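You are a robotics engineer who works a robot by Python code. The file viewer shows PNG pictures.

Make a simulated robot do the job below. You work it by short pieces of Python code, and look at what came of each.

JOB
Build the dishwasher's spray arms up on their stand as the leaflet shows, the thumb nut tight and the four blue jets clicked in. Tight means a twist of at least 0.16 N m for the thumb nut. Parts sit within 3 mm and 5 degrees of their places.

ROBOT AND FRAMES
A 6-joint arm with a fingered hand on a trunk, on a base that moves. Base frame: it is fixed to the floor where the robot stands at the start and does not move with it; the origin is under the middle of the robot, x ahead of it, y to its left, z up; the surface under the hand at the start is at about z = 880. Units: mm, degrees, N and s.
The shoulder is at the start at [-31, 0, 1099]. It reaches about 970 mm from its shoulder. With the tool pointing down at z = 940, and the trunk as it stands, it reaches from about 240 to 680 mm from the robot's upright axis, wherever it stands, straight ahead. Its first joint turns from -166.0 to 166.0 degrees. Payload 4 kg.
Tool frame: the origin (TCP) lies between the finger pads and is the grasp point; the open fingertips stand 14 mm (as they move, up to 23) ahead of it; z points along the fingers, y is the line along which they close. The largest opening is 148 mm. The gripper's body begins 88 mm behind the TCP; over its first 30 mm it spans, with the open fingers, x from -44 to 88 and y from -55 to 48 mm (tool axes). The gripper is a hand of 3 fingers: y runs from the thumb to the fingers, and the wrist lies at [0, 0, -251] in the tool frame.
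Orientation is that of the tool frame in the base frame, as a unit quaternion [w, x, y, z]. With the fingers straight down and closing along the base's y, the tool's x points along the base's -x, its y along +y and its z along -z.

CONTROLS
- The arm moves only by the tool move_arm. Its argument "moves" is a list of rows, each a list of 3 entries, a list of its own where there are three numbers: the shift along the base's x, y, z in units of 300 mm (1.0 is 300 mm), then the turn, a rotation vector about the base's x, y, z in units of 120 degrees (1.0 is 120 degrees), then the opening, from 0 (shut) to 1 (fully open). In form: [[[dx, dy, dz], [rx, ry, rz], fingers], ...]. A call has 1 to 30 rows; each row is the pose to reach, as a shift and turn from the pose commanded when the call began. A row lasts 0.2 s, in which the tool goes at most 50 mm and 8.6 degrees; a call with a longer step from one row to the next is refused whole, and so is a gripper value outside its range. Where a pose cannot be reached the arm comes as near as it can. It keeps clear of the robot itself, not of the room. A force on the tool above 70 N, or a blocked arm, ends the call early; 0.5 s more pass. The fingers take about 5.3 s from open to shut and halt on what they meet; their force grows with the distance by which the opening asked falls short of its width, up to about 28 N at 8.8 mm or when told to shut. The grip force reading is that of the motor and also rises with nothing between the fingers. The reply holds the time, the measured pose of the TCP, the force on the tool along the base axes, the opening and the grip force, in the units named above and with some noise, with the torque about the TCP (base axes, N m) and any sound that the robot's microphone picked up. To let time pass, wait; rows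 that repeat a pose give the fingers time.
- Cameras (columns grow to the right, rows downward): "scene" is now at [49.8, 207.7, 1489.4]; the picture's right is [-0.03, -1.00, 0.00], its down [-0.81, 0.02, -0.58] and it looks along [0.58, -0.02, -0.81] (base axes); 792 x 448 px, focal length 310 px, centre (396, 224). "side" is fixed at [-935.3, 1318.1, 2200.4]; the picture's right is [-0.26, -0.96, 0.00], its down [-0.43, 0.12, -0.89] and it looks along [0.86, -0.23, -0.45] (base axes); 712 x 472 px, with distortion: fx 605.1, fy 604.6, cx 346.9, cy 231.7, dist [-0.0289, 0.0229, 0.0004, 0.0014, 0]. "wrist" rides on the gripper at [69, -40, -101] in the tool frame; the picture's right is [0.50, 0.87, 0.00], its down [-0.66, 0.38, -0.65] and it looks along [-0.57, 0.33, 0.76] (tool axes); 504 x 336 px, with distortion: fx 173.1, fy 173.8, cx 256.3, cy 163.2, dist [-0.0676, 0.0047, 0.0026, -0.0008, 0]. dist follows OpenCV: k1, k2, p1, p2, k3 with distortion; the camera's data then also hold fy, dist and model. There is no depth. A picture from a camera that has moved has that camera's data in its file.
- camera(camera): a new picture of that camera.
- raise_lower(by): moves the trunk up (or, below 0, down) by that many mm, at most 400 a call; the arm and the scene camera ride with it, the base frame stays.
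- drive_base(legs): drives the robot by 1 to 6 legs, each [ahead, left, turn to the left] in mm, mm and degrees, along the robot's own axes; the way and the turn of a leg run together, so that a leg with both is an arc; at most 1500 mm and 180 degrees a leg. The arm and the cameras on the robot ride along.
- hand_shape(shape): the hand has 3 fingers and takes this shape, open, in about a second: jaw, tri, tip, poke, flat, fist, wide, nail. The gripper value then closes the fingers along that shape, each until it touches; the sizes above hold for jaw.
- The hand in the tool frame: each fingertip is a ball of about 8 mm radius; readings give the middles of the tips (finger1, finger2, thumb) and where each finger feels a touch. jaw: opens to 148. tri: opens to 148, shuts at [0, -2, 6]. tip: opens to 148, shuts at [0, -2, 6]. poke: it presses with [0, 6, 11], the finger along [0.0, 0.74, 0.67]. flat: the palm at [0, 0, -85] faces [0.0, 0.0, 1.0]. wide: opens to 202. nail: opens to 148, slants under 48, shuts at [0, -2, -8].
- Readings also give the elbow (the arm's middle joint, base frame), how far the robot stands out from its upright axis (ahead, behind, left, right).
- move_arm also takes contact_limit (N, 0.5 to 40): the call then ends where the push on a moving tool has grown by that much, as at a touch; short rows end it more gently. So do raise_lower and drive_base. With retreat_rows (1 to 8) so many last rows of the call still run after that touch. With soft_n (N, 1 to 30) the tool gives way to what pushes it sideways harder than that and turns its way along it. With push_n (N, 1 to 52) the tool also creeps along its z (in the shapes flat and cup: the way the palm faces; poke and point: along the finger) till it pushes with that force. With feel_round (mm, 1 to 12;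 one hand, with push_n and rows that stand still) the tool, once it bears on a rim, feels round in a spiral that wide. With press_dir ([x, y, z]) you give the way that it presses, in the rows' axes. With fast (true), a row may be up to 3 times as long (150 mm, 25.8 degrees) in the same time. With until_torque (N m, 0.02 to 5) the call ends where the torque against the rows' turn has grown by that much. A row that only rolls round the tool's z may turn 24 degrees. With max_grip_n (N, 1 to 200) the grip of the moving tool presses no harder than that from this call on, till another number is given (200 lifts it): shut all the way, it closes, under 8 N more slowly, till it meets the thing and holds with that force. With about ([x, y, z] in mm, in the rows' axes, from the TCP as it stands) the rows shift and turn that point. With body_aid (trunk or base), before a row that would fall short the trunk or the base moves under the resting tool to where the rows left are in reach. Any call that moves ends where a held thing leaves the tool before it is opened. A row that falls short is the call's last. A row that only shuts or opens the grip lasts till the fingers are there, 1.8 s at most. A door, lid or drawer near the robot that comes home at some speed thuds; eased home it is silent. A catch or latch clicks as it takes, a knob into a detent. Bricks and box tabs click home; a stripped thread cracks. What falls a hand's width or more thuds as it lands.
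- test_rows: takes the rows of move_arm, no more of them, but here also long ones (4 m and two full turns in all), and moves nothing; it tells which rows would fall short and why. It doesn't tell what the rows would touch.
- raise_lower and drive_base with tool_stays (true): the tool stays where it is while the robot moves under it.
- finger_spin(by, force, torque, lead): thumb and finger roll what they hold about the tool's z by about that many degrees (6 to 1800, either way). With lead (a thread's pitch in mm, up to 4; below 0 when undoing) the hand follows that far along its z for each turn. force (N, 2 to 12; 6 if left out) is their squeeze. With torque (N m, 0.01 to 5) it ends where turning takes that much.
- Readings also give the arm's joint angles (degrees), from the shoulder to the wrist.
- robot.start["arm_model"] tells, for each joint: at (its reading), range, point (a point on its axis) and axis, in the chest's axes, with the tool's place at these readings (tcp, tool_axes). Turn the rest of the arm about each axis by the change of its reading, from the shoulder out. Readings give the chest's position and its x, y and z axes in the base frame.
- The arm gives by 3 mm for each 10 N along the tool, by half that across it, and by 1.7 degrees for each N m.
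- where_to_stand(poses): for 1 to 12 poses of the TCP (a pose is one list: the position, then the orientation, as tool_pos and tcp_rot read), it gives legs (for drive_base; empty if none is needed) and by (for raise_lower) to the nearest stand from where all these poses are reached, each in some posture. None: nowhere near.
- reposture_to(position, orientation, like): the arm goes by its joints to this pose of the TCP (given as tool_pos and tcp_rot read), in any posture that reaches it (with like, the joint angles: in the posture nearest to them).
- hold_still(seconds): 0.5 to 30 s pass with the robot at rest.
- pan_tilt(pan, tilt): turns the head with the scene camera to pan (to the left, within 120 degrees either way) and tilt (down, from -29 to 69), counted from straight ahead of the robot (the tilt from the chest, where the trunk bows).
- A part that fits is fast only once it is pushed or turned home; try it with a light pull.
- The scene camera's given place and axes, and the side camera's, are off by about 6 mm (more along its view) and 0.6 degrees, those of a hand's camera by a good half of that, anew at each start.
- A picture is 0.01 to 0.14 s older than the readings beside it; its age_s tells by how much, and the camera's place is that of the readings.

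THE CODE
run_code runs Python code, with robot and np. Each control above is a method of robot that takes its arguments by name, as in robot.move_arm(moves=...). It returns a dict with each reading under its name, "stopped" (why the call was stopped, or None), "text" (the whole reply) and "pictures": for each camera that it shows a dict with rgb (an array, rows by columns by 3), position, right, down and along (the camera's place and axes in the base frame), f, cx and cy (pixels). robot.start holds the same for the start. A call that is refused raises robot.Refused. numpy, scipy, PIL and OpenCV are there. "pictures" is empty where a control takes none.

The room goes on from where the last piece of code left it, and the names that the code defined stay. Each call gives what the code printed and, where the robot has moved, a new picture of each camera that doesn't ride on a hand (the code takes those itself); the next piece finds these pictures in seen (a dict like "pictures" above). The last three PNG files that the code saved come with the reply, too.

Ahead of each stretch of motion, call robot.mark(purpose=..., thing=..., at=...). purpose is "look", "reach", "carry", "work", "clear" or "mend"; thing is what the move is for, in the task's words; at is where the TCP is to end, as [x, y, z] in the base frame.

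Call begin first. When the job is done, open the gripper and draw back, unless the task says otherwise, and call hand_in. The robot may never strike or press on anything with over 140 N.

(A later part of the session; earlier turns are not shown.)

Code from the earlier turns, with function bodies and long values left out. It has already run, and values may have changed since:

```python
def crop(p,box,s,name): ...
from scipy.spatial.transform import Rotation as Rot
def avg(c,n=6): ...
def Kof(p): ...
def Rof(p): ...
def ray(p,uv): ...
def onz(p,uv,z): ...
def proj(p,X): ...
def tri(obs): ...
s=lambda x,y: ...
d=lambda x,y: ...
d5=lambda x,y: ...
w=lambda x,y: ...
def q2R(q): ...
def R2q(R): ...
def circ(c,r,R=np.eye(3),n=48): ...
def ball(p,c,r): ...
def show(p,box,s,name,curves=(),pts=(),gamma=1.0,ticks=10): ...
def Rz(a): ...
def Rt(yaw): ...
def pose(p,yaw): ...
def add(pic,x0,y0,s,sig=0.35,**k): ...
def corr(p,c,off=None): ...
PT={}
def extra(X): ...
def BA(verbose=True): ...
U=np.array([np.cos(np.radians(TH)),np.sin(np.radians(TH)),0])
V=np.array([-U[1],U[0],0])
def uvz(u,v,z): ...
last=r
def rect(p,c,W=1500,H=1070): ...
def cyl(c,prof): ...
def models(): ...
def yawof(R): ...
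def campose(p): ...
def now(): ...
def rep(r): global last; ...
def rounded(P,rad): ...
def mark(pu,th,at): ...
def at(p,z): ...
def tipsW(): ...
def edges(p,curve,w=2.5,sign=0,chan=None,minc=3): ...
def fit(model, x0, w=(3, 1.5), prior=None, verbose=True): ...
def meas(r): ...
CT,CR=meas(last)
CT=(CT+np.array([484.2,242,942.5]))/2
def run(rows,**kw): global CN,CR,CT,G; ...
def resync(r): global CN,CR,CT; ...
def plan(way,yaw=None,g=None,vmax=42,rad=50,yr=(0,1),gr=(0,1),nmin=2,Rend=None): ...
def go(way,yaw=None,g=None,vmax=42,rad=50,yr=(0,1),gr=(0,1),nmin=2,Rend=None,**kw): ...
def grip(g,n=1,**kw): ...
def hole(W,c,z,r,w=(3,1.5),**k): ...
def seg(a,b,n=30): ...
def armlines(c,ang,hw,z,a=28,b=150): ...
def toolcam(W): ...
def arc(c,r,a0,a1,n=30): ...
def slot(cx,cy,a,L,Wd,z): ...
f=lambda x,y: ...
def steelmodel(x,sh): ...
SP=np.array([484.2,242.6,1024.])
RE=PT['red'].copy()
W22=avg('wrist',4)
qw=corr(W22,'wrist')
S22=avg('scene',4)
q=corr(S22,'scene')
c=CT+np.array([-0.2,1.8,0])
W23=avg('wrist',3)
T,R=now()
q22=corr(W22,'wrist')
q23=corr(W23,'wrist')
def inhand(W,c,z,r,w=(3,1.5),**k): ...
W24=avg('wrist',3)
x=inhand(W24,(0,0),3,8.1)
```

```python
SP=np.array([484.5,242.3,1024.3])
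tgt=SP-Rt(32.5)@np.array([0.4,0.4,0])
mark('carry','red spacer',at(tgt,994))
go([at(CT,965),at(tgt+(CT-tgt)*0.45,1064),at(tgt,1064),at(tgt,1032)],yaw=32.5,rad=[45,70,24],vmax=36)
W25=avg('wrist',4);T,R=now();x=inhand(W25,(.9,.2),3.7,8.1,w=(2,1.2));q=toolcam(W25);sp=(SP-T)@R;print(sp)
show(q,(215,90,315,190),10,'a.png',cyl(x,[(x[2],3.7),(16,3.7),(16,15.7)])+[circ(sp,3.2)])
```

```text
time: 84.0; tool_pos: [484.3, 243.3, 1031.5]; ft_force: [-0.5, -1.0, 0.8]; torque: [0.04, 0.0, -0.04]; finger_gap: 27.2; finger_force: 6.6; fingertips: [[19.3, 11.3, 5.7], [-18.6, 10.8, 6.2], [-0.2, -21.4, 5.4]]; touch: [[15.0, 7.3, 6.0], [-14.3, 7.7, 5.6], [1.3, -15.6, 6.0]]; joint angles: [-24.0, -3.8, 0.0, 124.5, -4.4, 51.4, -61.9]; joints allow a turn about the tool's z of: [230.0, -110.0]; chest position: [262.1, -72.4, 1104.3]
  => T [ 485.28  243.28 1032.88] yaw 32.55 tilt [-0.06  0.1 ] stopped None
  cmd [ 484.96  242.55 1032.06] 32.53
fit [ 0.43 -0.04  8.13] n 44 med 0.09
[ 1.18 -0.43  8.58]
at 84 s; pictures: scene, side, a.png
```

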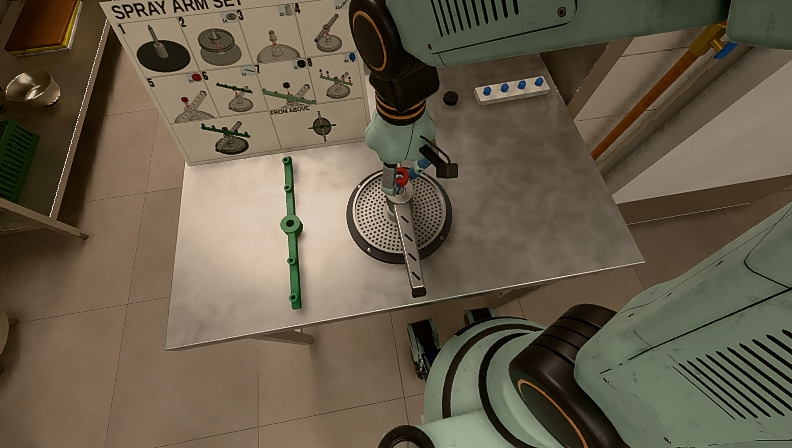

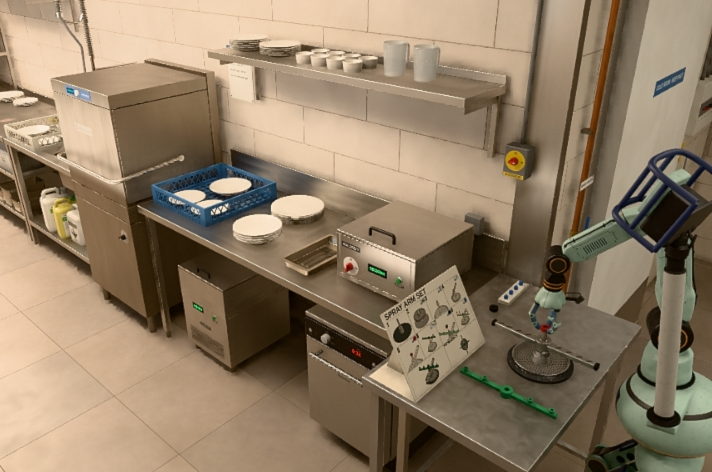

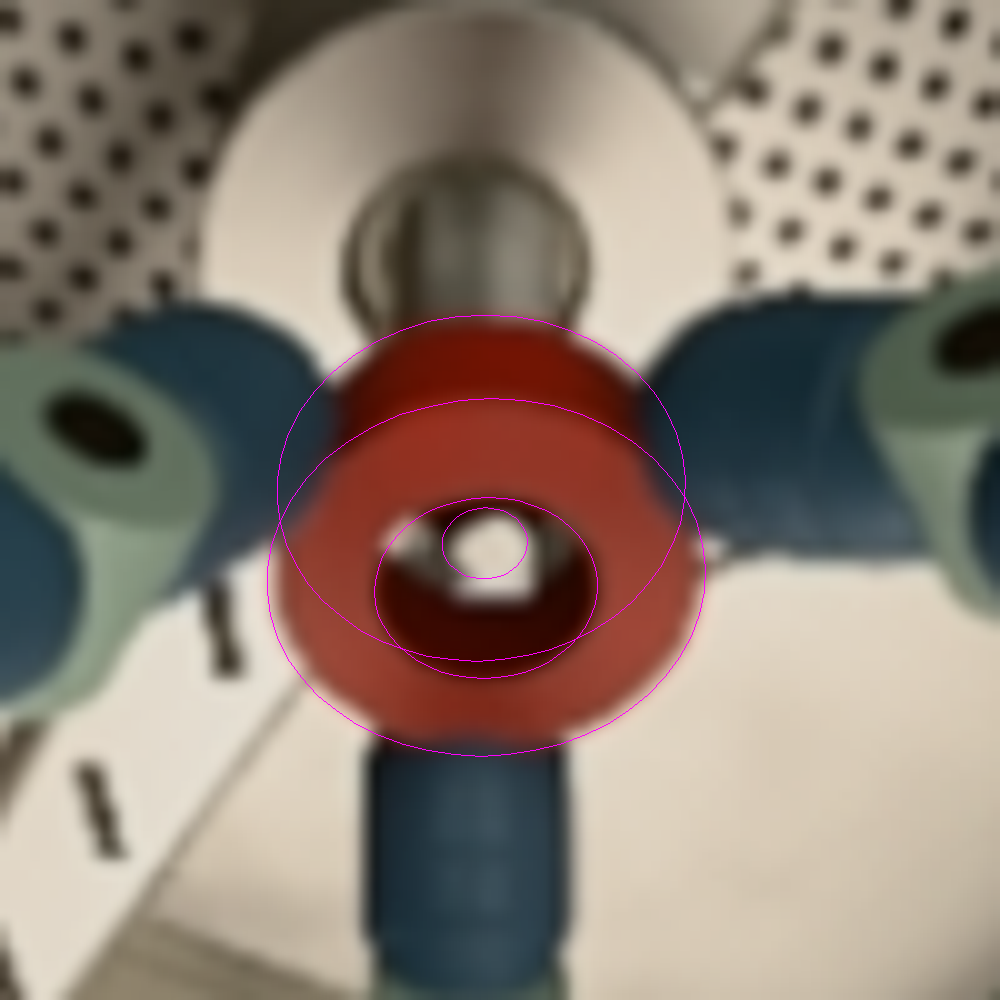

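```python
go([at(CT+[-0.2,0.1,0],993)],vmax=4,contact_limit=4)
W26=avg('wrist',3);T,R=now();q=toolcam(W26);sp=(SP-T)@R;print(sp)
show(q,(205,90,325,220),8,'a.png',cyl(x,[(x[2],3.7),(16,3.7),(16,15.7)])+[circ(sp,3.2)])
```

```text
time: 87.4; tool_pos: [483.8, 241.9, 994.0]; ft_force: [0.9, 0.5, 0.6]; torque: [-0.02, 0.01, 0.0]; finger_gap: 28.1; finger_force: 7.2; fingertips: [[18.7, 10.0, 5.8], [-17.4, 10.8, 5.5], [0.0, -20.3, 5.4]]; touch: [[15.6, 6.9, 5.7], [-13.7, 7.9, 4.7], [1.1, -14.5, 4.8]]; joint angles: [-23.6, -0.3, 0.0, 127.8, -4.8, 44.6, -61.7]; joints allow a turn about the tool's z of: [230.0, -110.0]; chest position: [262.1, -72.3, 1104.3]; stopped in row 14: the force on the tool changed by as much as was asked; the commanded pose now lies on the row's line, as far along as the tool got
  => T [483.67 241.41 994.06] yaw 32.53 tilt [-0.14  0.12] stopped stopped in row 14: the force on the tool changed by as much as was asked; the commanded pose now lies on the row's line, as far along as the tool got
  cmd [483.74 241.65 994.03] 32.58
[ -1.15   0.4  -30.24]
at 87 s; pictures: scene, side, a.png
```

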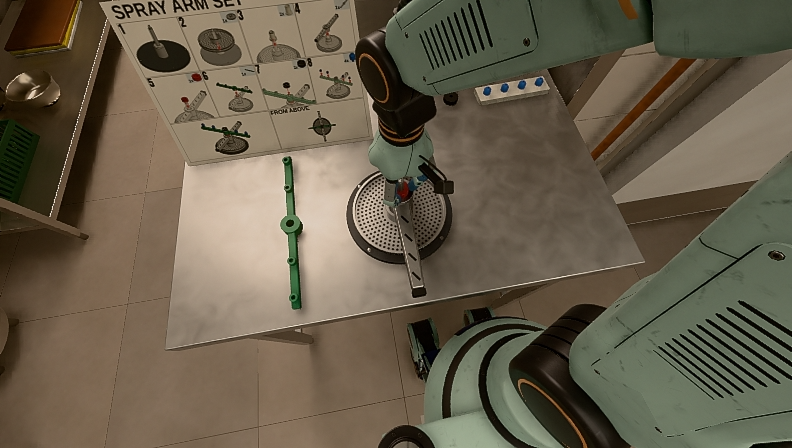

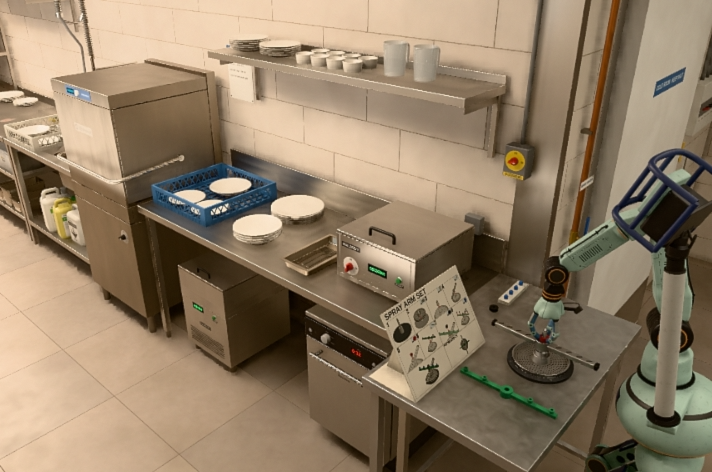

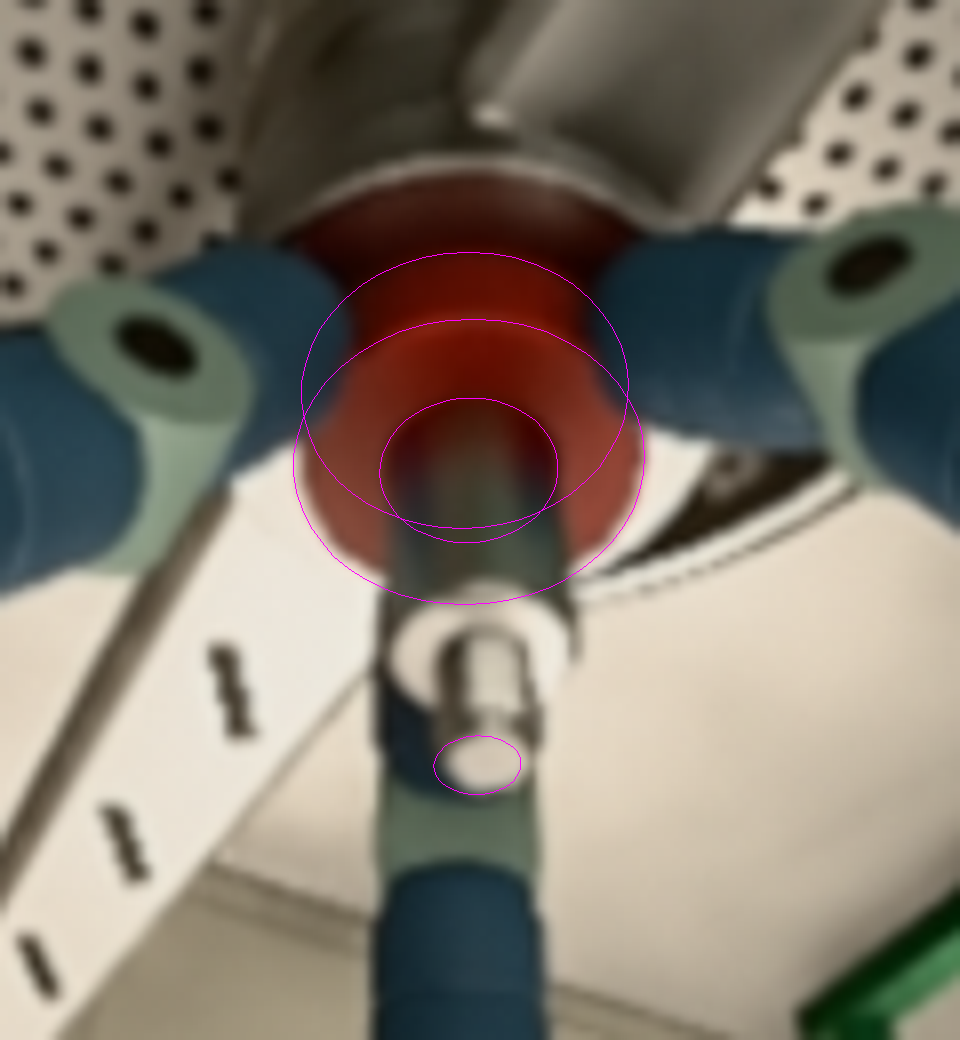

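```python
GH=PT['gh'].copy()
mark('clear','red spacer',at(CT,1060))
grip(42/148)
mark('reach','green spray arm',at(GH,898))
go([at(CT,1078),at(GH+(CT-GH)*0.25,1040),at(GH,990),at(GH,938)],yaw=32.9,g=66/148,rad=[32,50,30],gr=(0.0,0.7))
W27=avg('wrist',4);qw=corr(W27,'wrist');S27=avg('scene',4)
rel,x=hole(W27,GH,902.5,8.1)
show(qw,(120,0,420,230),5,'a.png',cyl(x,[(x[2],902.5),(19,902.5),(19,880)])+armlines(x,32.9,7,898)+armlines(x,32.9,7,886)[::2])
q=corr(S27,'scene');show(q,(350,150,450,230),8,'b.png',cyl(SP,[(26,979),(16,991)]))
```

```text
time: 88.4; tool_pos: [483.7, 241.7, 994.0]; ft_force: [-0.3, 0.4, -0.3]; mean force: [-0.12, 0.42, -0.04]; torque: [0.0, -0.01, 0.03]; finger_gap: 42.9; finger_force: 0.1; fingertips: [[24.8, 14.0, 6.6], [-25.1, 14.7, 6.4], [0.0, -28.3, 5.2]]; joint angles: [-23.6, -0.3, 0.0, 127.8, -4.8, 44.6, -61.7]; joints allow a turn about the tool's z of: [230.0, -110.0]; chest position: [262.1, -72.4, 1104.3]
  => T [483.66 241.22 994.17] yaw 32.53 tilt [-0.15  0.13] stopped None
  cmd [483.71 241.56 994.06] 32.58
time: 91.2; tool_pos: [372.7, 431.0, 937.5]; ft_force: [0.0, -0.5, 0.6]; torque: [-0.03, -0.02, 0.0]; finger_gap: 65.8; finger_force: 0.1; fingertips: [[34.7, 20.3, 5.7], [-35.7, 19.6, 5.7], [0.4, -41.1, 6.2]]; joint angles: [-47.3, 24.3, 0.0, 103.9, -9.2, 46.4, -35.1]; joints allow a turn about the tool's z of: [200.0, -130.0]; chest position: [262.1, -72.4, 1104.3]
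  => T [371.93 432.06 939.92] yaw 32.62 tilt [ 0.24 -0.27] stopped None
  cmd [371.9  431.61 938.24] 32.81
fit [370.86 432.52   8.09] n 49 med 0.05
  rel [ -1.07   0.46 -37.42] tool [ 0.69  1.2  37.41]
at 91 s; pictures: scene, side, a.png, b.png
```

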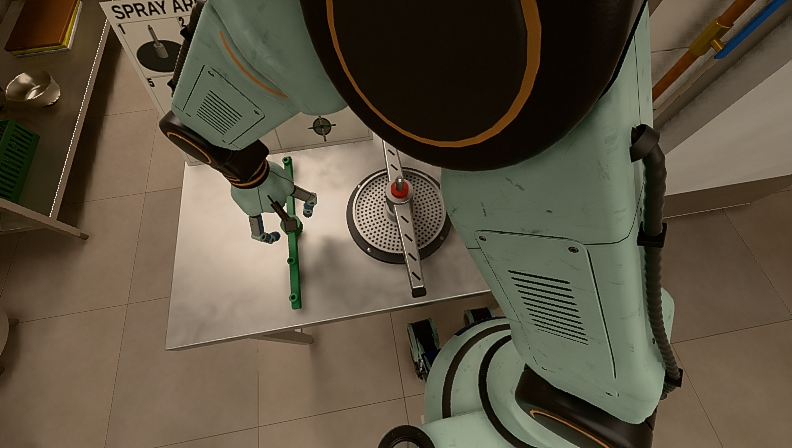

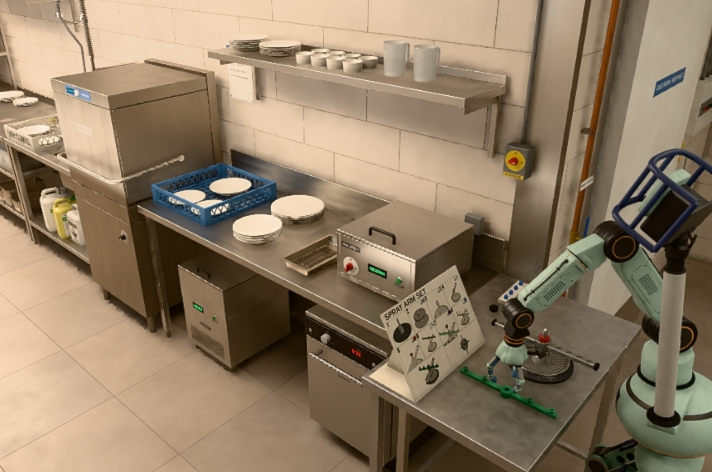

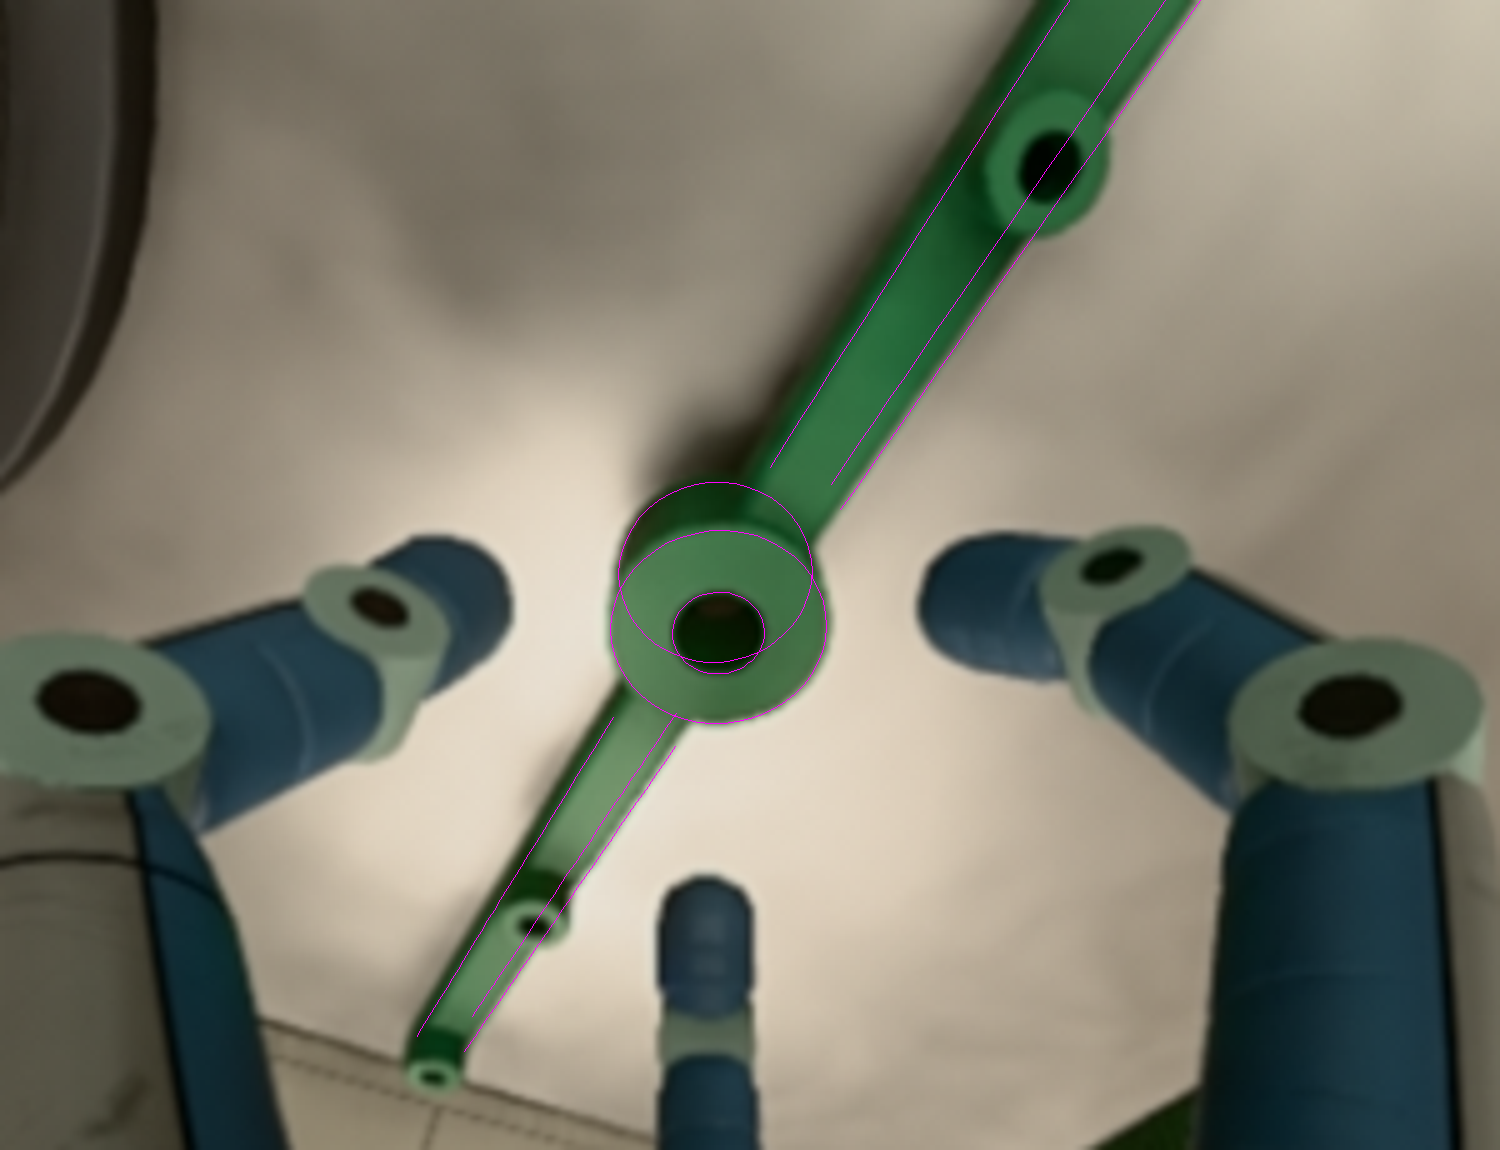

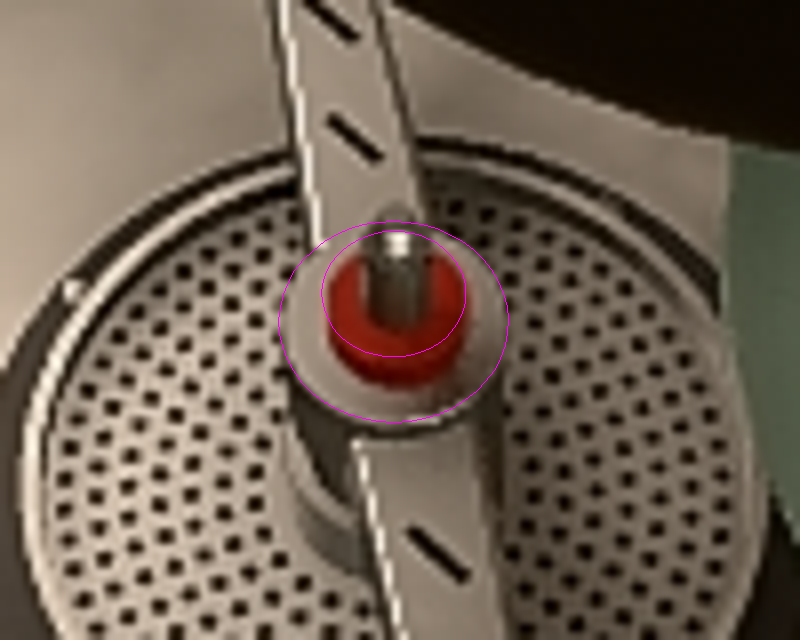

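```python
go([at(CT+rel+2*V,897)],yaw=32.9,vmax=15,g=62/148)
W28=avg('wrist',3);x=inhand(W28,(0,-2),-5,8.1)
if np.linalg.norm(x[:2]-[0,-2])<3 and np.linalg.norm(last['ft_force'])<4:
    grip(0.1,max_grip_n=16)
W29=avg('wrist',3);x2=inhand(W29,x,-5,8.1)
def greenmodel(x,sh):
    Rm=Rot.from_rotvec(np.radians(x[3:6])).as_matrix()
    cs=[circ([0,0,0],sh[0]),arc([0,0,0],sh[1],50,250),circ([sh[2],0,sh[3]],sh[4],n=20),circ([-sh[2],0,sh[3]],sh[4],n=20),circ([-sh[5],0,sh[3]],sh[4],n=20)]
    return [c@Rm.T+x[:3] for c in cs]
q27,q28,q29=toolcam(W27),toolcam(W28),toolcam(W29)
y=fit(lambda y:[(q28,c,{}) for c in greenmodel(np.r_[y[0],y[1],y[2],0,0,y[3]],np.r_[y[4:6],80,y[6:]])],[x[0],x[1],-5,0,8.1,19.5,-5.7,4,150],w=(3,2,1.2))
gsh=np.r_[y[4:6],80,y[6:]]
x29=fit(lambda x:[(q29,c,{}) for c in greenmodel(x,gsh)],[x2[0],x2[1],y[2],0,0,y[3]],w=(3,2,1.2))
show(q28,(170,0,400,250),4,'a.png',greenmodel(np.r_[y[:3],0,0,y[3]],gsh))
show(q29,(170,0,400,250),4,'b.png',greenmodel(x29,gsh))
```

```text
time: 92.5; tool_pos: [369.8, 432.3, 897.3]; ft_force: [-0.2, -0.4, 0.2]; torque: [0.0, 0.0, 0.0]; finger_gap: 61.7; finger_force: 0.2; fingertips: [[33.2, 18.4, 6.0], [-33.1, 19.6, 5.5], [0.0, -38.3, 6.6]]; joint angles: [-47.1, 28.5, 0.0, 105.0, -10.1, 41.2, -34.0]; joints allow a turn about the tool's z of: [200.0, -130.0]; chest position: [262.0, -72.5, 1104.3]
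  => T [370.84 432.37 898.09] yaw 32.48 tilt [ 0.2  -0.27] stopped None
  cmd [369.9  433.4  897.17] 32.81
fit [-0.23 -2.03  8.05] n 49 med 0.09
time: 93.7; tool_pos: [369.9, 432.3, 897.0]; ft_force: [-0.5, 0.7, -0.3]; mean force: [-0.03, -0.09, 0.45]; torque: [-0.03, -0.02, -0.02]; finger_gap: 35.1; finger_force: 16.1; fingertips: [[19.9, 11.3, 4.8], [-20.7, 13.0, 5.1], [-1.0, -24.3, 6.0]]; touch: [[17.3, 9.7, 4.6], [-17.0, 9.5, 4.7], [-0.4, -20.8, 6.0]]; joint angles: [-47.1, 28.5, 0.0, 105.0, -10.1, 41.2, -34.0]; joints allow a turn about the tool's z of: [200.0, -130.0]; chest position: [262.1, -72.4, 1104.3]
  => T [370.93 432.35 897.88] yaw 32.49 tilt [ 0.2  -0.29] stopped None
  cmd [370.   433.19 897.23] 32.76
fit [-0.49 -2.27  8.11] n 49 med 0.11
fit [ -0.62  -1.8   -4.42  -0.4    8.1   19.56  -6.13   3.96 149.47] n 136 med 0.12
fit [-0.28 -2.46 -5.36 -1.15  0.46 -0.2 ] n 138 med 0.13
at 94 s; pictures: scene, side, a.png, b.png
```

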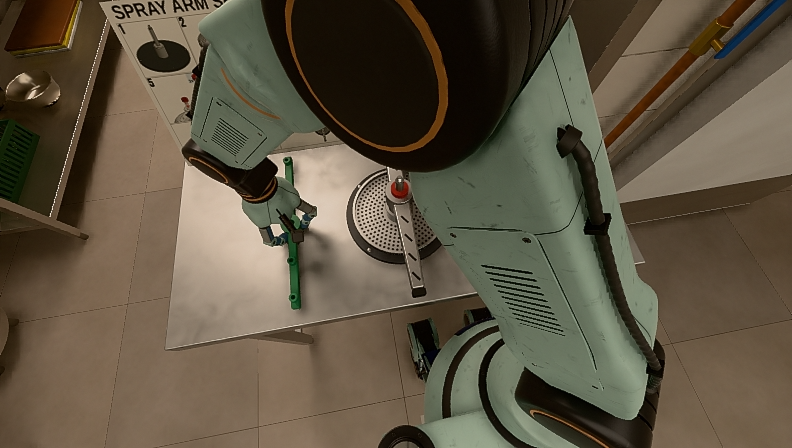

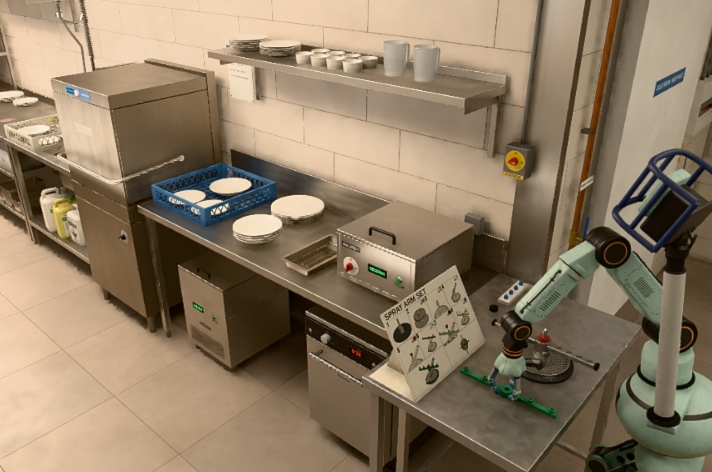

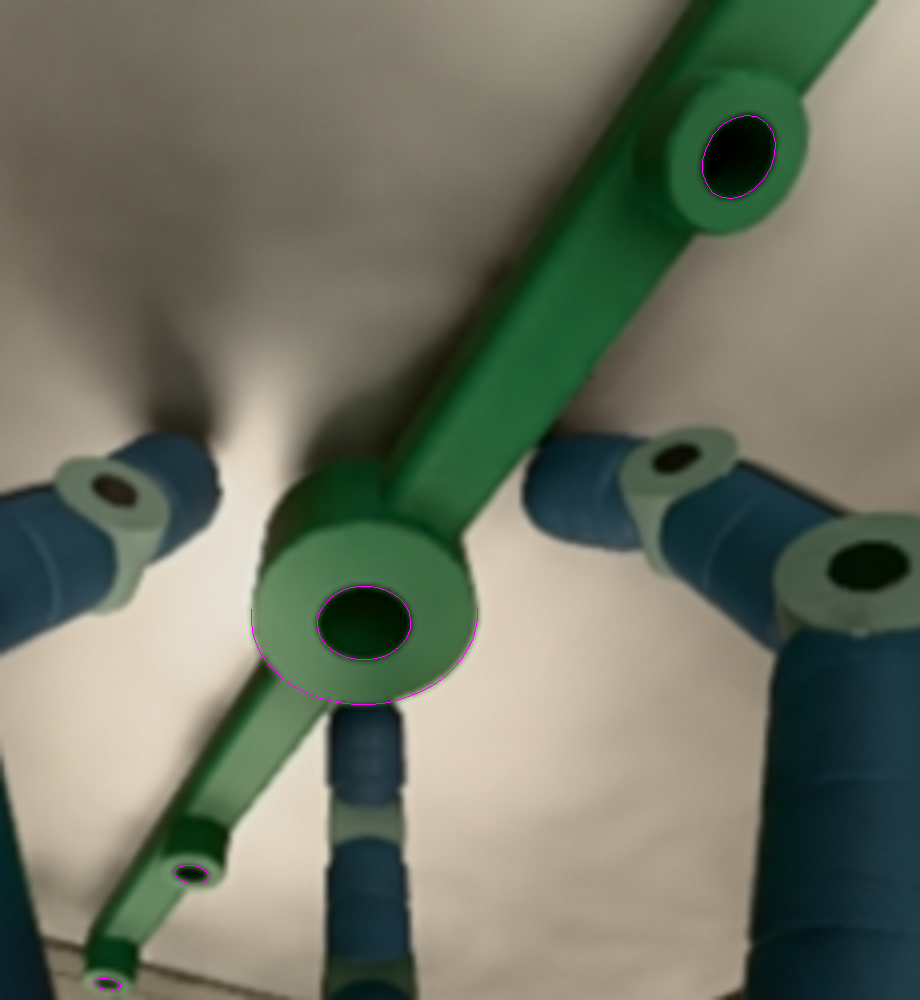

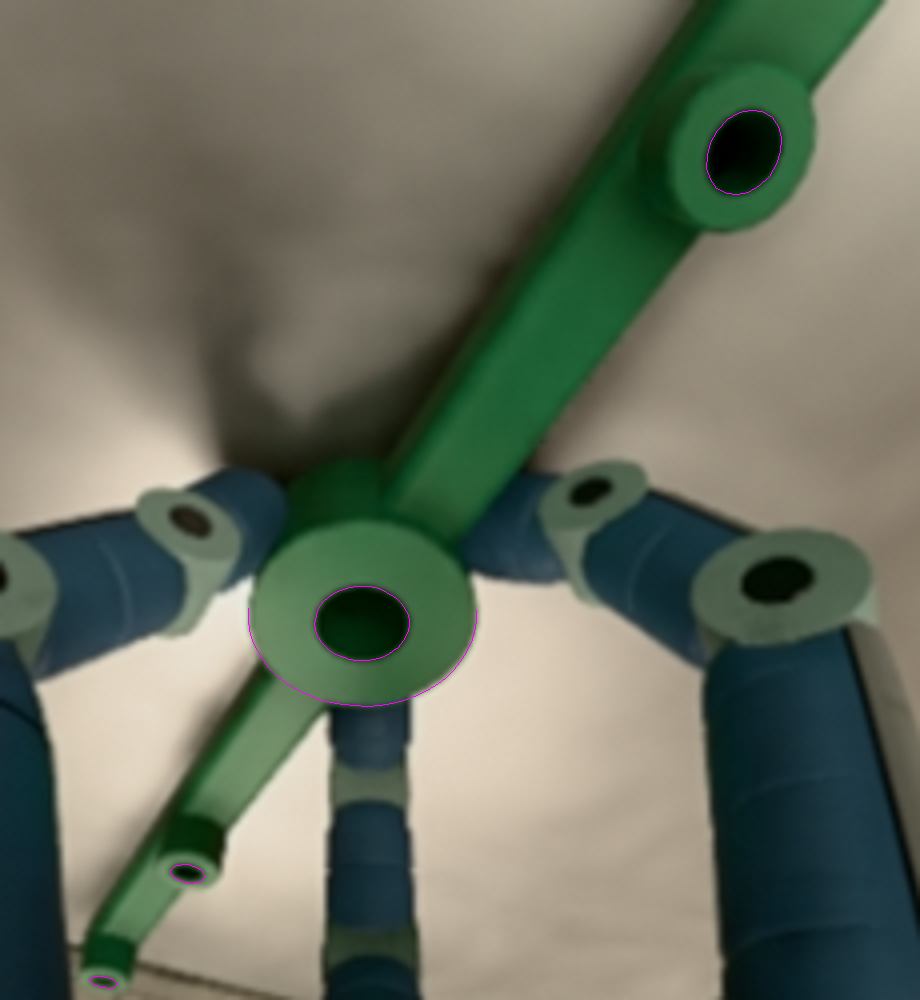

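```python
tgt=SP-Rt(-57.5)@np.array([-0.3,-2.8,0])
rows=plan([at(CT,990),at(CT+(tgt-CT)*0.25,1070),at(tgt,1070),at(tgt,1048)],yaw=-57.5,rad=[40,40,20],vmax=34,yr=(0.3,0.95))
for r_ in rows:
    p=CT+300*np.array(r_[0]);print((p-SP)@np.c_[U,V].round(3),p[2].round(),round(r_[1][2]*120),end=' | ')
t=robot.test_rows(moves=rows)['text'];print(t)
if t.startswith('every row'):
    mark('carry','green spray arm',at(tgt,1008))
    run(rows)
    W30=avg('wrist',4);q30=toolcam(W30);T,R=now();S30=avg('scene',3)
    x2=inhand(W30,x29,-5.3,8.1,w=(5,3,1.5))
    x30=fit(lambda x:[(q30,c,{}) for c in greenmodel(x,gsh)],np.r_[x2[:2],x29[2:]],w=(3,2,1.2))
    sp=(SP-T)@R;print(sp)
    show(q30,(170,0,400,250),5,'a.png',greenmodel(x30,gsh)+[(circ(at(SP,979),25.5)-T)@R])
```

```text
[  5.98 222.41] 899.0 0 | [  5.98 222.41] 904.0 0 | [  5.98 222.41] 912.0 0 | [  5.98 222.41] 923.0 0 | [  5.98 222.41] 937.0 0 | [  5.98 222.32] 954.0 0 | [  5.95 220.18] 974.0 0 | [  5.87 214.58] 994.0 0 | [  5.74 205.64] 1013.0 -4 | [  5.58 194.06] 1031.0 -12 | [  5.39 181.28] 1047.0 -20 | [  5.16 164.91] 1060.0 -28 | [  4.88 145.41] 1068.0 -36 | [  4.58 124.58] 1070.0 -44 | [  4.28 103.59] 1070.0 -52 | [ 3.98 82.6 ] 1070.0 -60 | [ 3.68 61.62] 1070.0 -68 | [ 3.39 41.51] 1070.0 -76 | [ 3.14 24.43] 1070.0 -82 | [ 2.95 10.65] 1068.0 -88 | [2.83 2.7 ] 1061.0 -90 | [2.8  0.56] 1054.0 -90 | [2.8 0.3] 1049.0 -90 | [2.8 0.3] 1048.0 -90 | every row is in reach
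fingertips at the last pose, as now bent (base frame): [[487.0, 268.0, 1042.0], [509.0, 234.0, 1042.0], [466.0, 231.0, 1041.0]]
time: 99.0; tool_pos: [486.4, 244.0, 1046.0]; ft_force: [0.4, 0.4, -0.1]; torque: [-0.04, -0.04, -0.02]; finger_gap: 35.7; finger_force: 16.1; fingertips: [[21.6, 11.1, 5.5], [-21.5, 11.9, 5.6], [0.2, -25.7, 6.3]]; touch: [[17.3, 8.0, 4.8], [-18.0, 7.7, 5.4], [0.0, -20.6, 6.0]]; joint angles: [-24.3, -4.7, 0.0, 122.8, -4.9, 53.9, 28.4]; joints allow a turn about the tool's z of: [140.0, -200.0]; chest position: [262.1, -72.3, 1104.3]
  => T [ 489.4   243.47 1048.19] yaw -57.34 tilt [ 0.3  -0.33] stopped None
  cmd [ 486.9   244.   1047.85] -57.46
fit [-0.4  -3.34  8.09] n 49 med 0.09
fit [-0.3  -3.49 -5.35 -1.53  0.28  0.04] n 138 med 0.1
[ 1.85 -4.79 23.87]
at 99 s; pictures: scene, side, a.png
```

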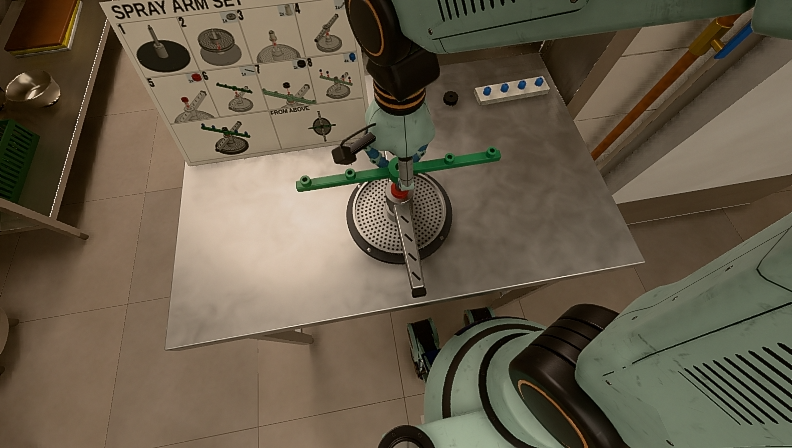

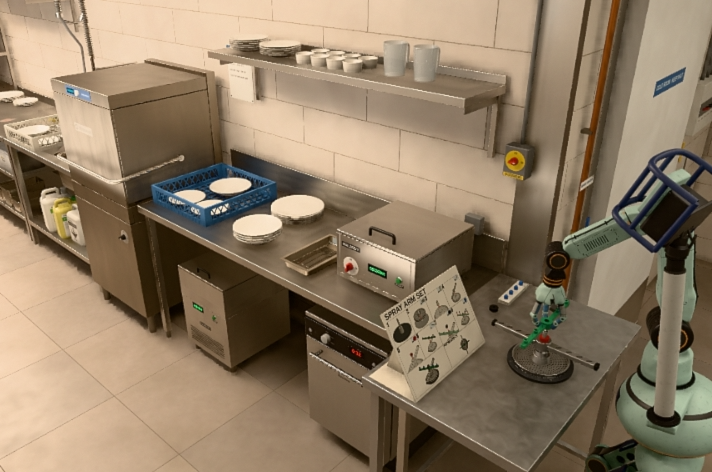

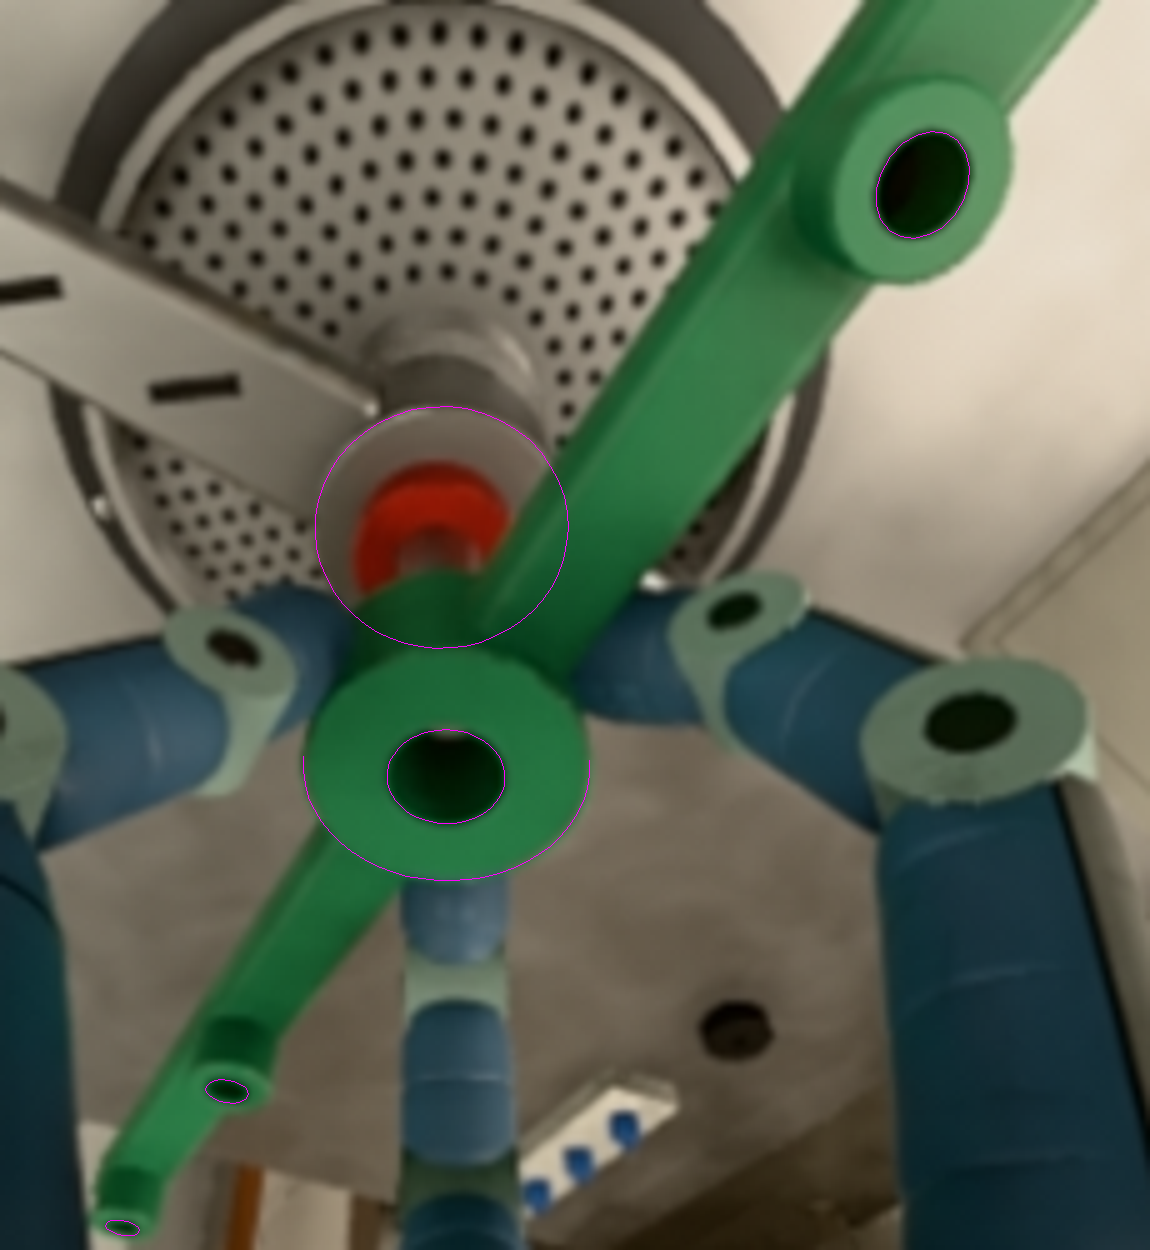

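```python
zt=1047.5
rk={'chan':[1,-1,0],'sign':-1}
redm=lambda x:[arc([x[0],x[1],zt-979],15.6,-95,5,25),arc([x[0],x[1],zt-990.5],15.6,-140,-110,10)]
xr=fit(lambda x:[(q30,c,rk) for c in redm(x)],[0.5,-4],w=(3,2))
Rg=Rot.from_rotvec(np.radians(x30[3:6])).as_matrix();gb=x30[:3]+Rg@[0,0,22.5];print('green bottom',gb)
print('by cmd',(at(SP,CT[2]-17)-CT)@CR)
show(q30,(220,70,300,130),10,'a.png',redm(xr))
```

```text
fit [ 1.37 -5.62] n 35 med 0.24
green bottom [-0.19 -2.89 17.14]
by cmd [-0.13 -2.94 17.  ]
at 99 s; pictures: a.png
```

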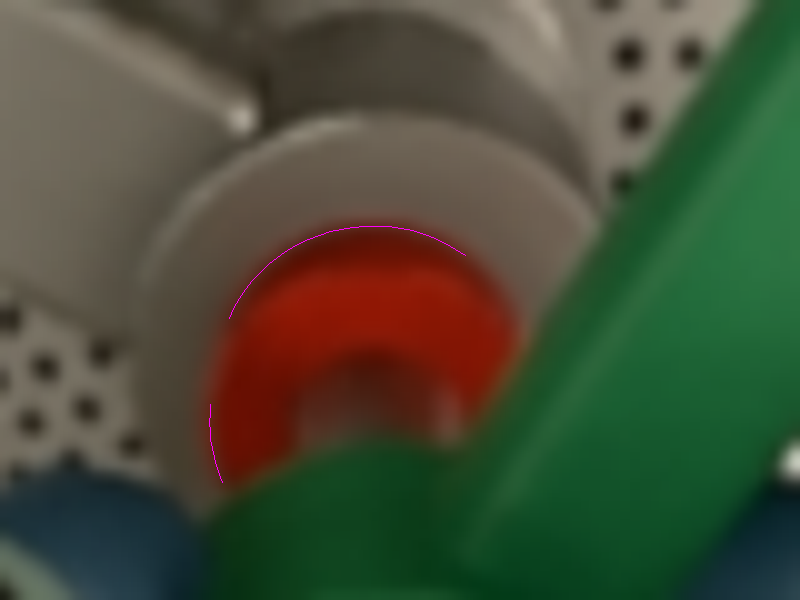

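```python
c=CT+CR@np.array([1.1,-1.9,0])
Re=CR@Rot.from_rotvec(np.radians([1.0,-0.2,0])).as_matrix()
c=c+(CR@gb-Re@gb)
go([at(c,1041),at(c,1006.5)],Rend=Re,yr=(0,0.25),vmax=4,rad=3,contact_limit=6)
W31=avg('wrist',4);q31=toolcam(W31);T,R=now()
x31=fit(lambda x:[(q31,c,{}) for c in greenmodel(x,gsh)],x30,w=(2,1.2))
sp=(SP-T)@R;print(sp)
show(q31,(205,80,325,200),8,'a.png',greenmodel(x31,gsh)+[circ(sp,3.2)])
```

```text
time: 102.1; tool_pos: [485.7, 244.8, 1006.1]; ft_force: [0.6, -0.5, 0.5]; torque: [-0.02, 0.02, 0.0]; finger_gap: 36.5; finger_force: 16.2; fingertips: [[21.6, 11.1, 5.5], [-21.5, 11.9, 5.6], [0.2, -25.7, 6.3]]; touch: [[18.1, 7.9, 5.1], [-18.3, 8.2, 4.7], [-0.7, -21.9, 6.5]]; joint angles: [-23.8, -0.8, 0.0, 125.7, -4.5, 47.9, 28.1]; joints allow a turn about the tool's z of: [140.0, -200.0]; chest position: [262.1, -72.4, 1104.3]
  => T [ 484.92  243.84 1006.68] yaw -57.36 tilt [-0.53 -0.67] stopped None
  cmd [ 484.99  244.15 1006.48] -57.44
fit [-0.15 -3.66 -5.4  -0.75  0.13  0.11] n 137 med 0.14
[ -1.15  -1.44 -17.6 ]
at 102 s; pictures: scene, side, a.png
```

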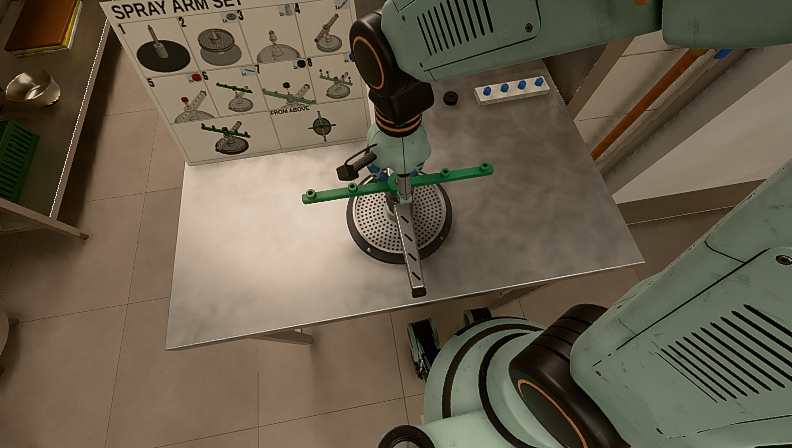

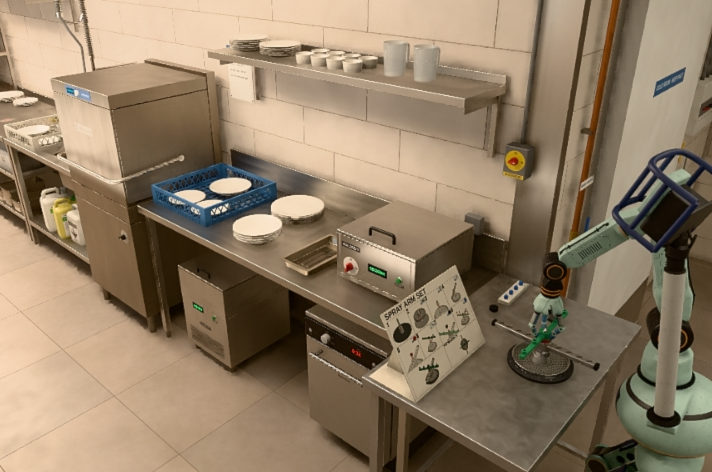

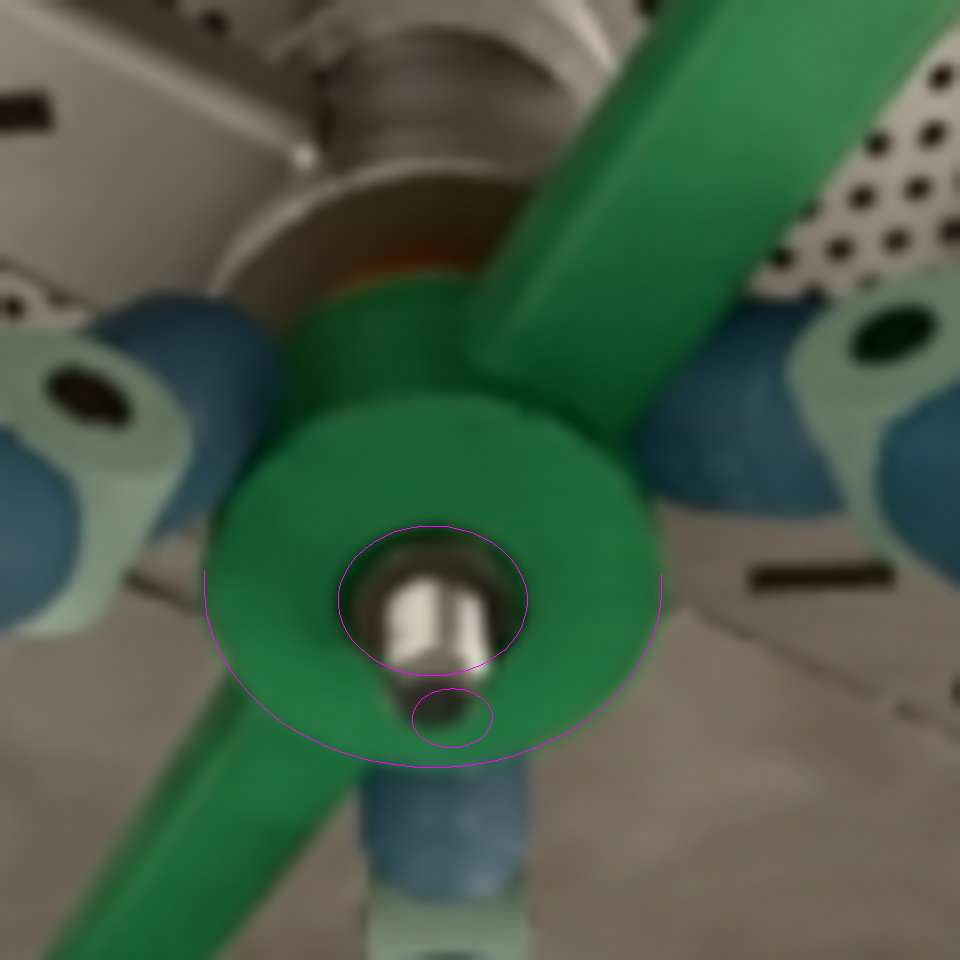

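```python
NU=PT['nut'].copy()
mark('clear','green spray arm',at(CT,1060))
grip(58/148)
mark('reach','thumb nut',at(NU,896))
go([at(CT,1078),at(NU+(CT-NU)*0.15,1020),at(NU,975),at(NU,932)],yaw=-57.5,g=52/148,rad=[32,60,25],gr=(0.3,0.9))
W32=avg('wrist',4);qw=corr(W32,'wrist');S32=avg('scene',4)
rel,x=hole(W32,NU,897,3.7,minc=1)
show(qw,(190,60,330,200),7,'a.png',cyl(x,[(x[2],897),(17.5,897),(17.5,880)]),gamma=0.6)
def sockets(ang,z=1018): 
    e=np.array([np.cos(np.radians(ang)),np.sin(np.radians(ang)),0]);return [at(SP,z)+s*e for s in(-150,-80,80,150)]
q=corr(S32,'scene');show(q,(290,100,510,310),6,'b.png',cyl(SP,[(19.5,1012)])+[circ(c,4) for c in sockets(122.5)]+armlines(SP,32.5,14,971))
```

```text
time: 103.1; tool_pos: [484.1, 244.7, 1006.2]; ft_force: [-0.5, 0.4, 0.5]; mean force: [0.4, 0.29, 0.82]; torque: [0.02, 0.0, 0.01]; finger_gap: 59.4; finger_force: 0.1; fingertips: [[31.9, 20.3, 5.5], [-33.3, 18.6, 5.9], [0.2, -36.5, 6.4]]; joint angles: [-23.8, -0.7, 0.0, 125.8, -4.5, 47.7, 28.1]; joints allow a turn about the tool's z of: [140.0, -200.0]; chest position: [262.0, -72.4, 1104.3]
  => T [ 486.13  243.49 1004.77] yaw -57.32 tilt [-0.65 -0.72] stopped None
  cmd [ 485.01  244.14 1006.32] -57.41
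time: 106.5; tool_pos: [816.5, 240.4, 930.6]; ft_force: [-1.4, -0.4, 0.1]; torque: [0.0, -0.01, -0.03]; finger_gap: 52.0; finger_force: 0.2; fingertips: [[30.0, 17.1, 5.9], [-29.5, 16.8, 5.9], [-0.8, -34.1, 5.9]]; joint angles: [5.2, 37.4, 0.0, 75.5, 0.9, 58.6, -4.2]; joints allow a turn about the tool's z of: [170.0, -160.0]; chest position: [262.1, -72.4, 1104.3]
  => T [818.29 240.14 931.58] yaw -57.24 tilt [-0.25 -0.3 ] stopped None
  cmd [816.59 240.63 931.85] -57.46
fit [817.18 242.09   4.08] n 49 med 0.09
  rel [ -1.11   1.95 -34.58] tool [ 2.31  0.34 34.58]
at 107 s; pictures: scene, side, a.png, b.png
```

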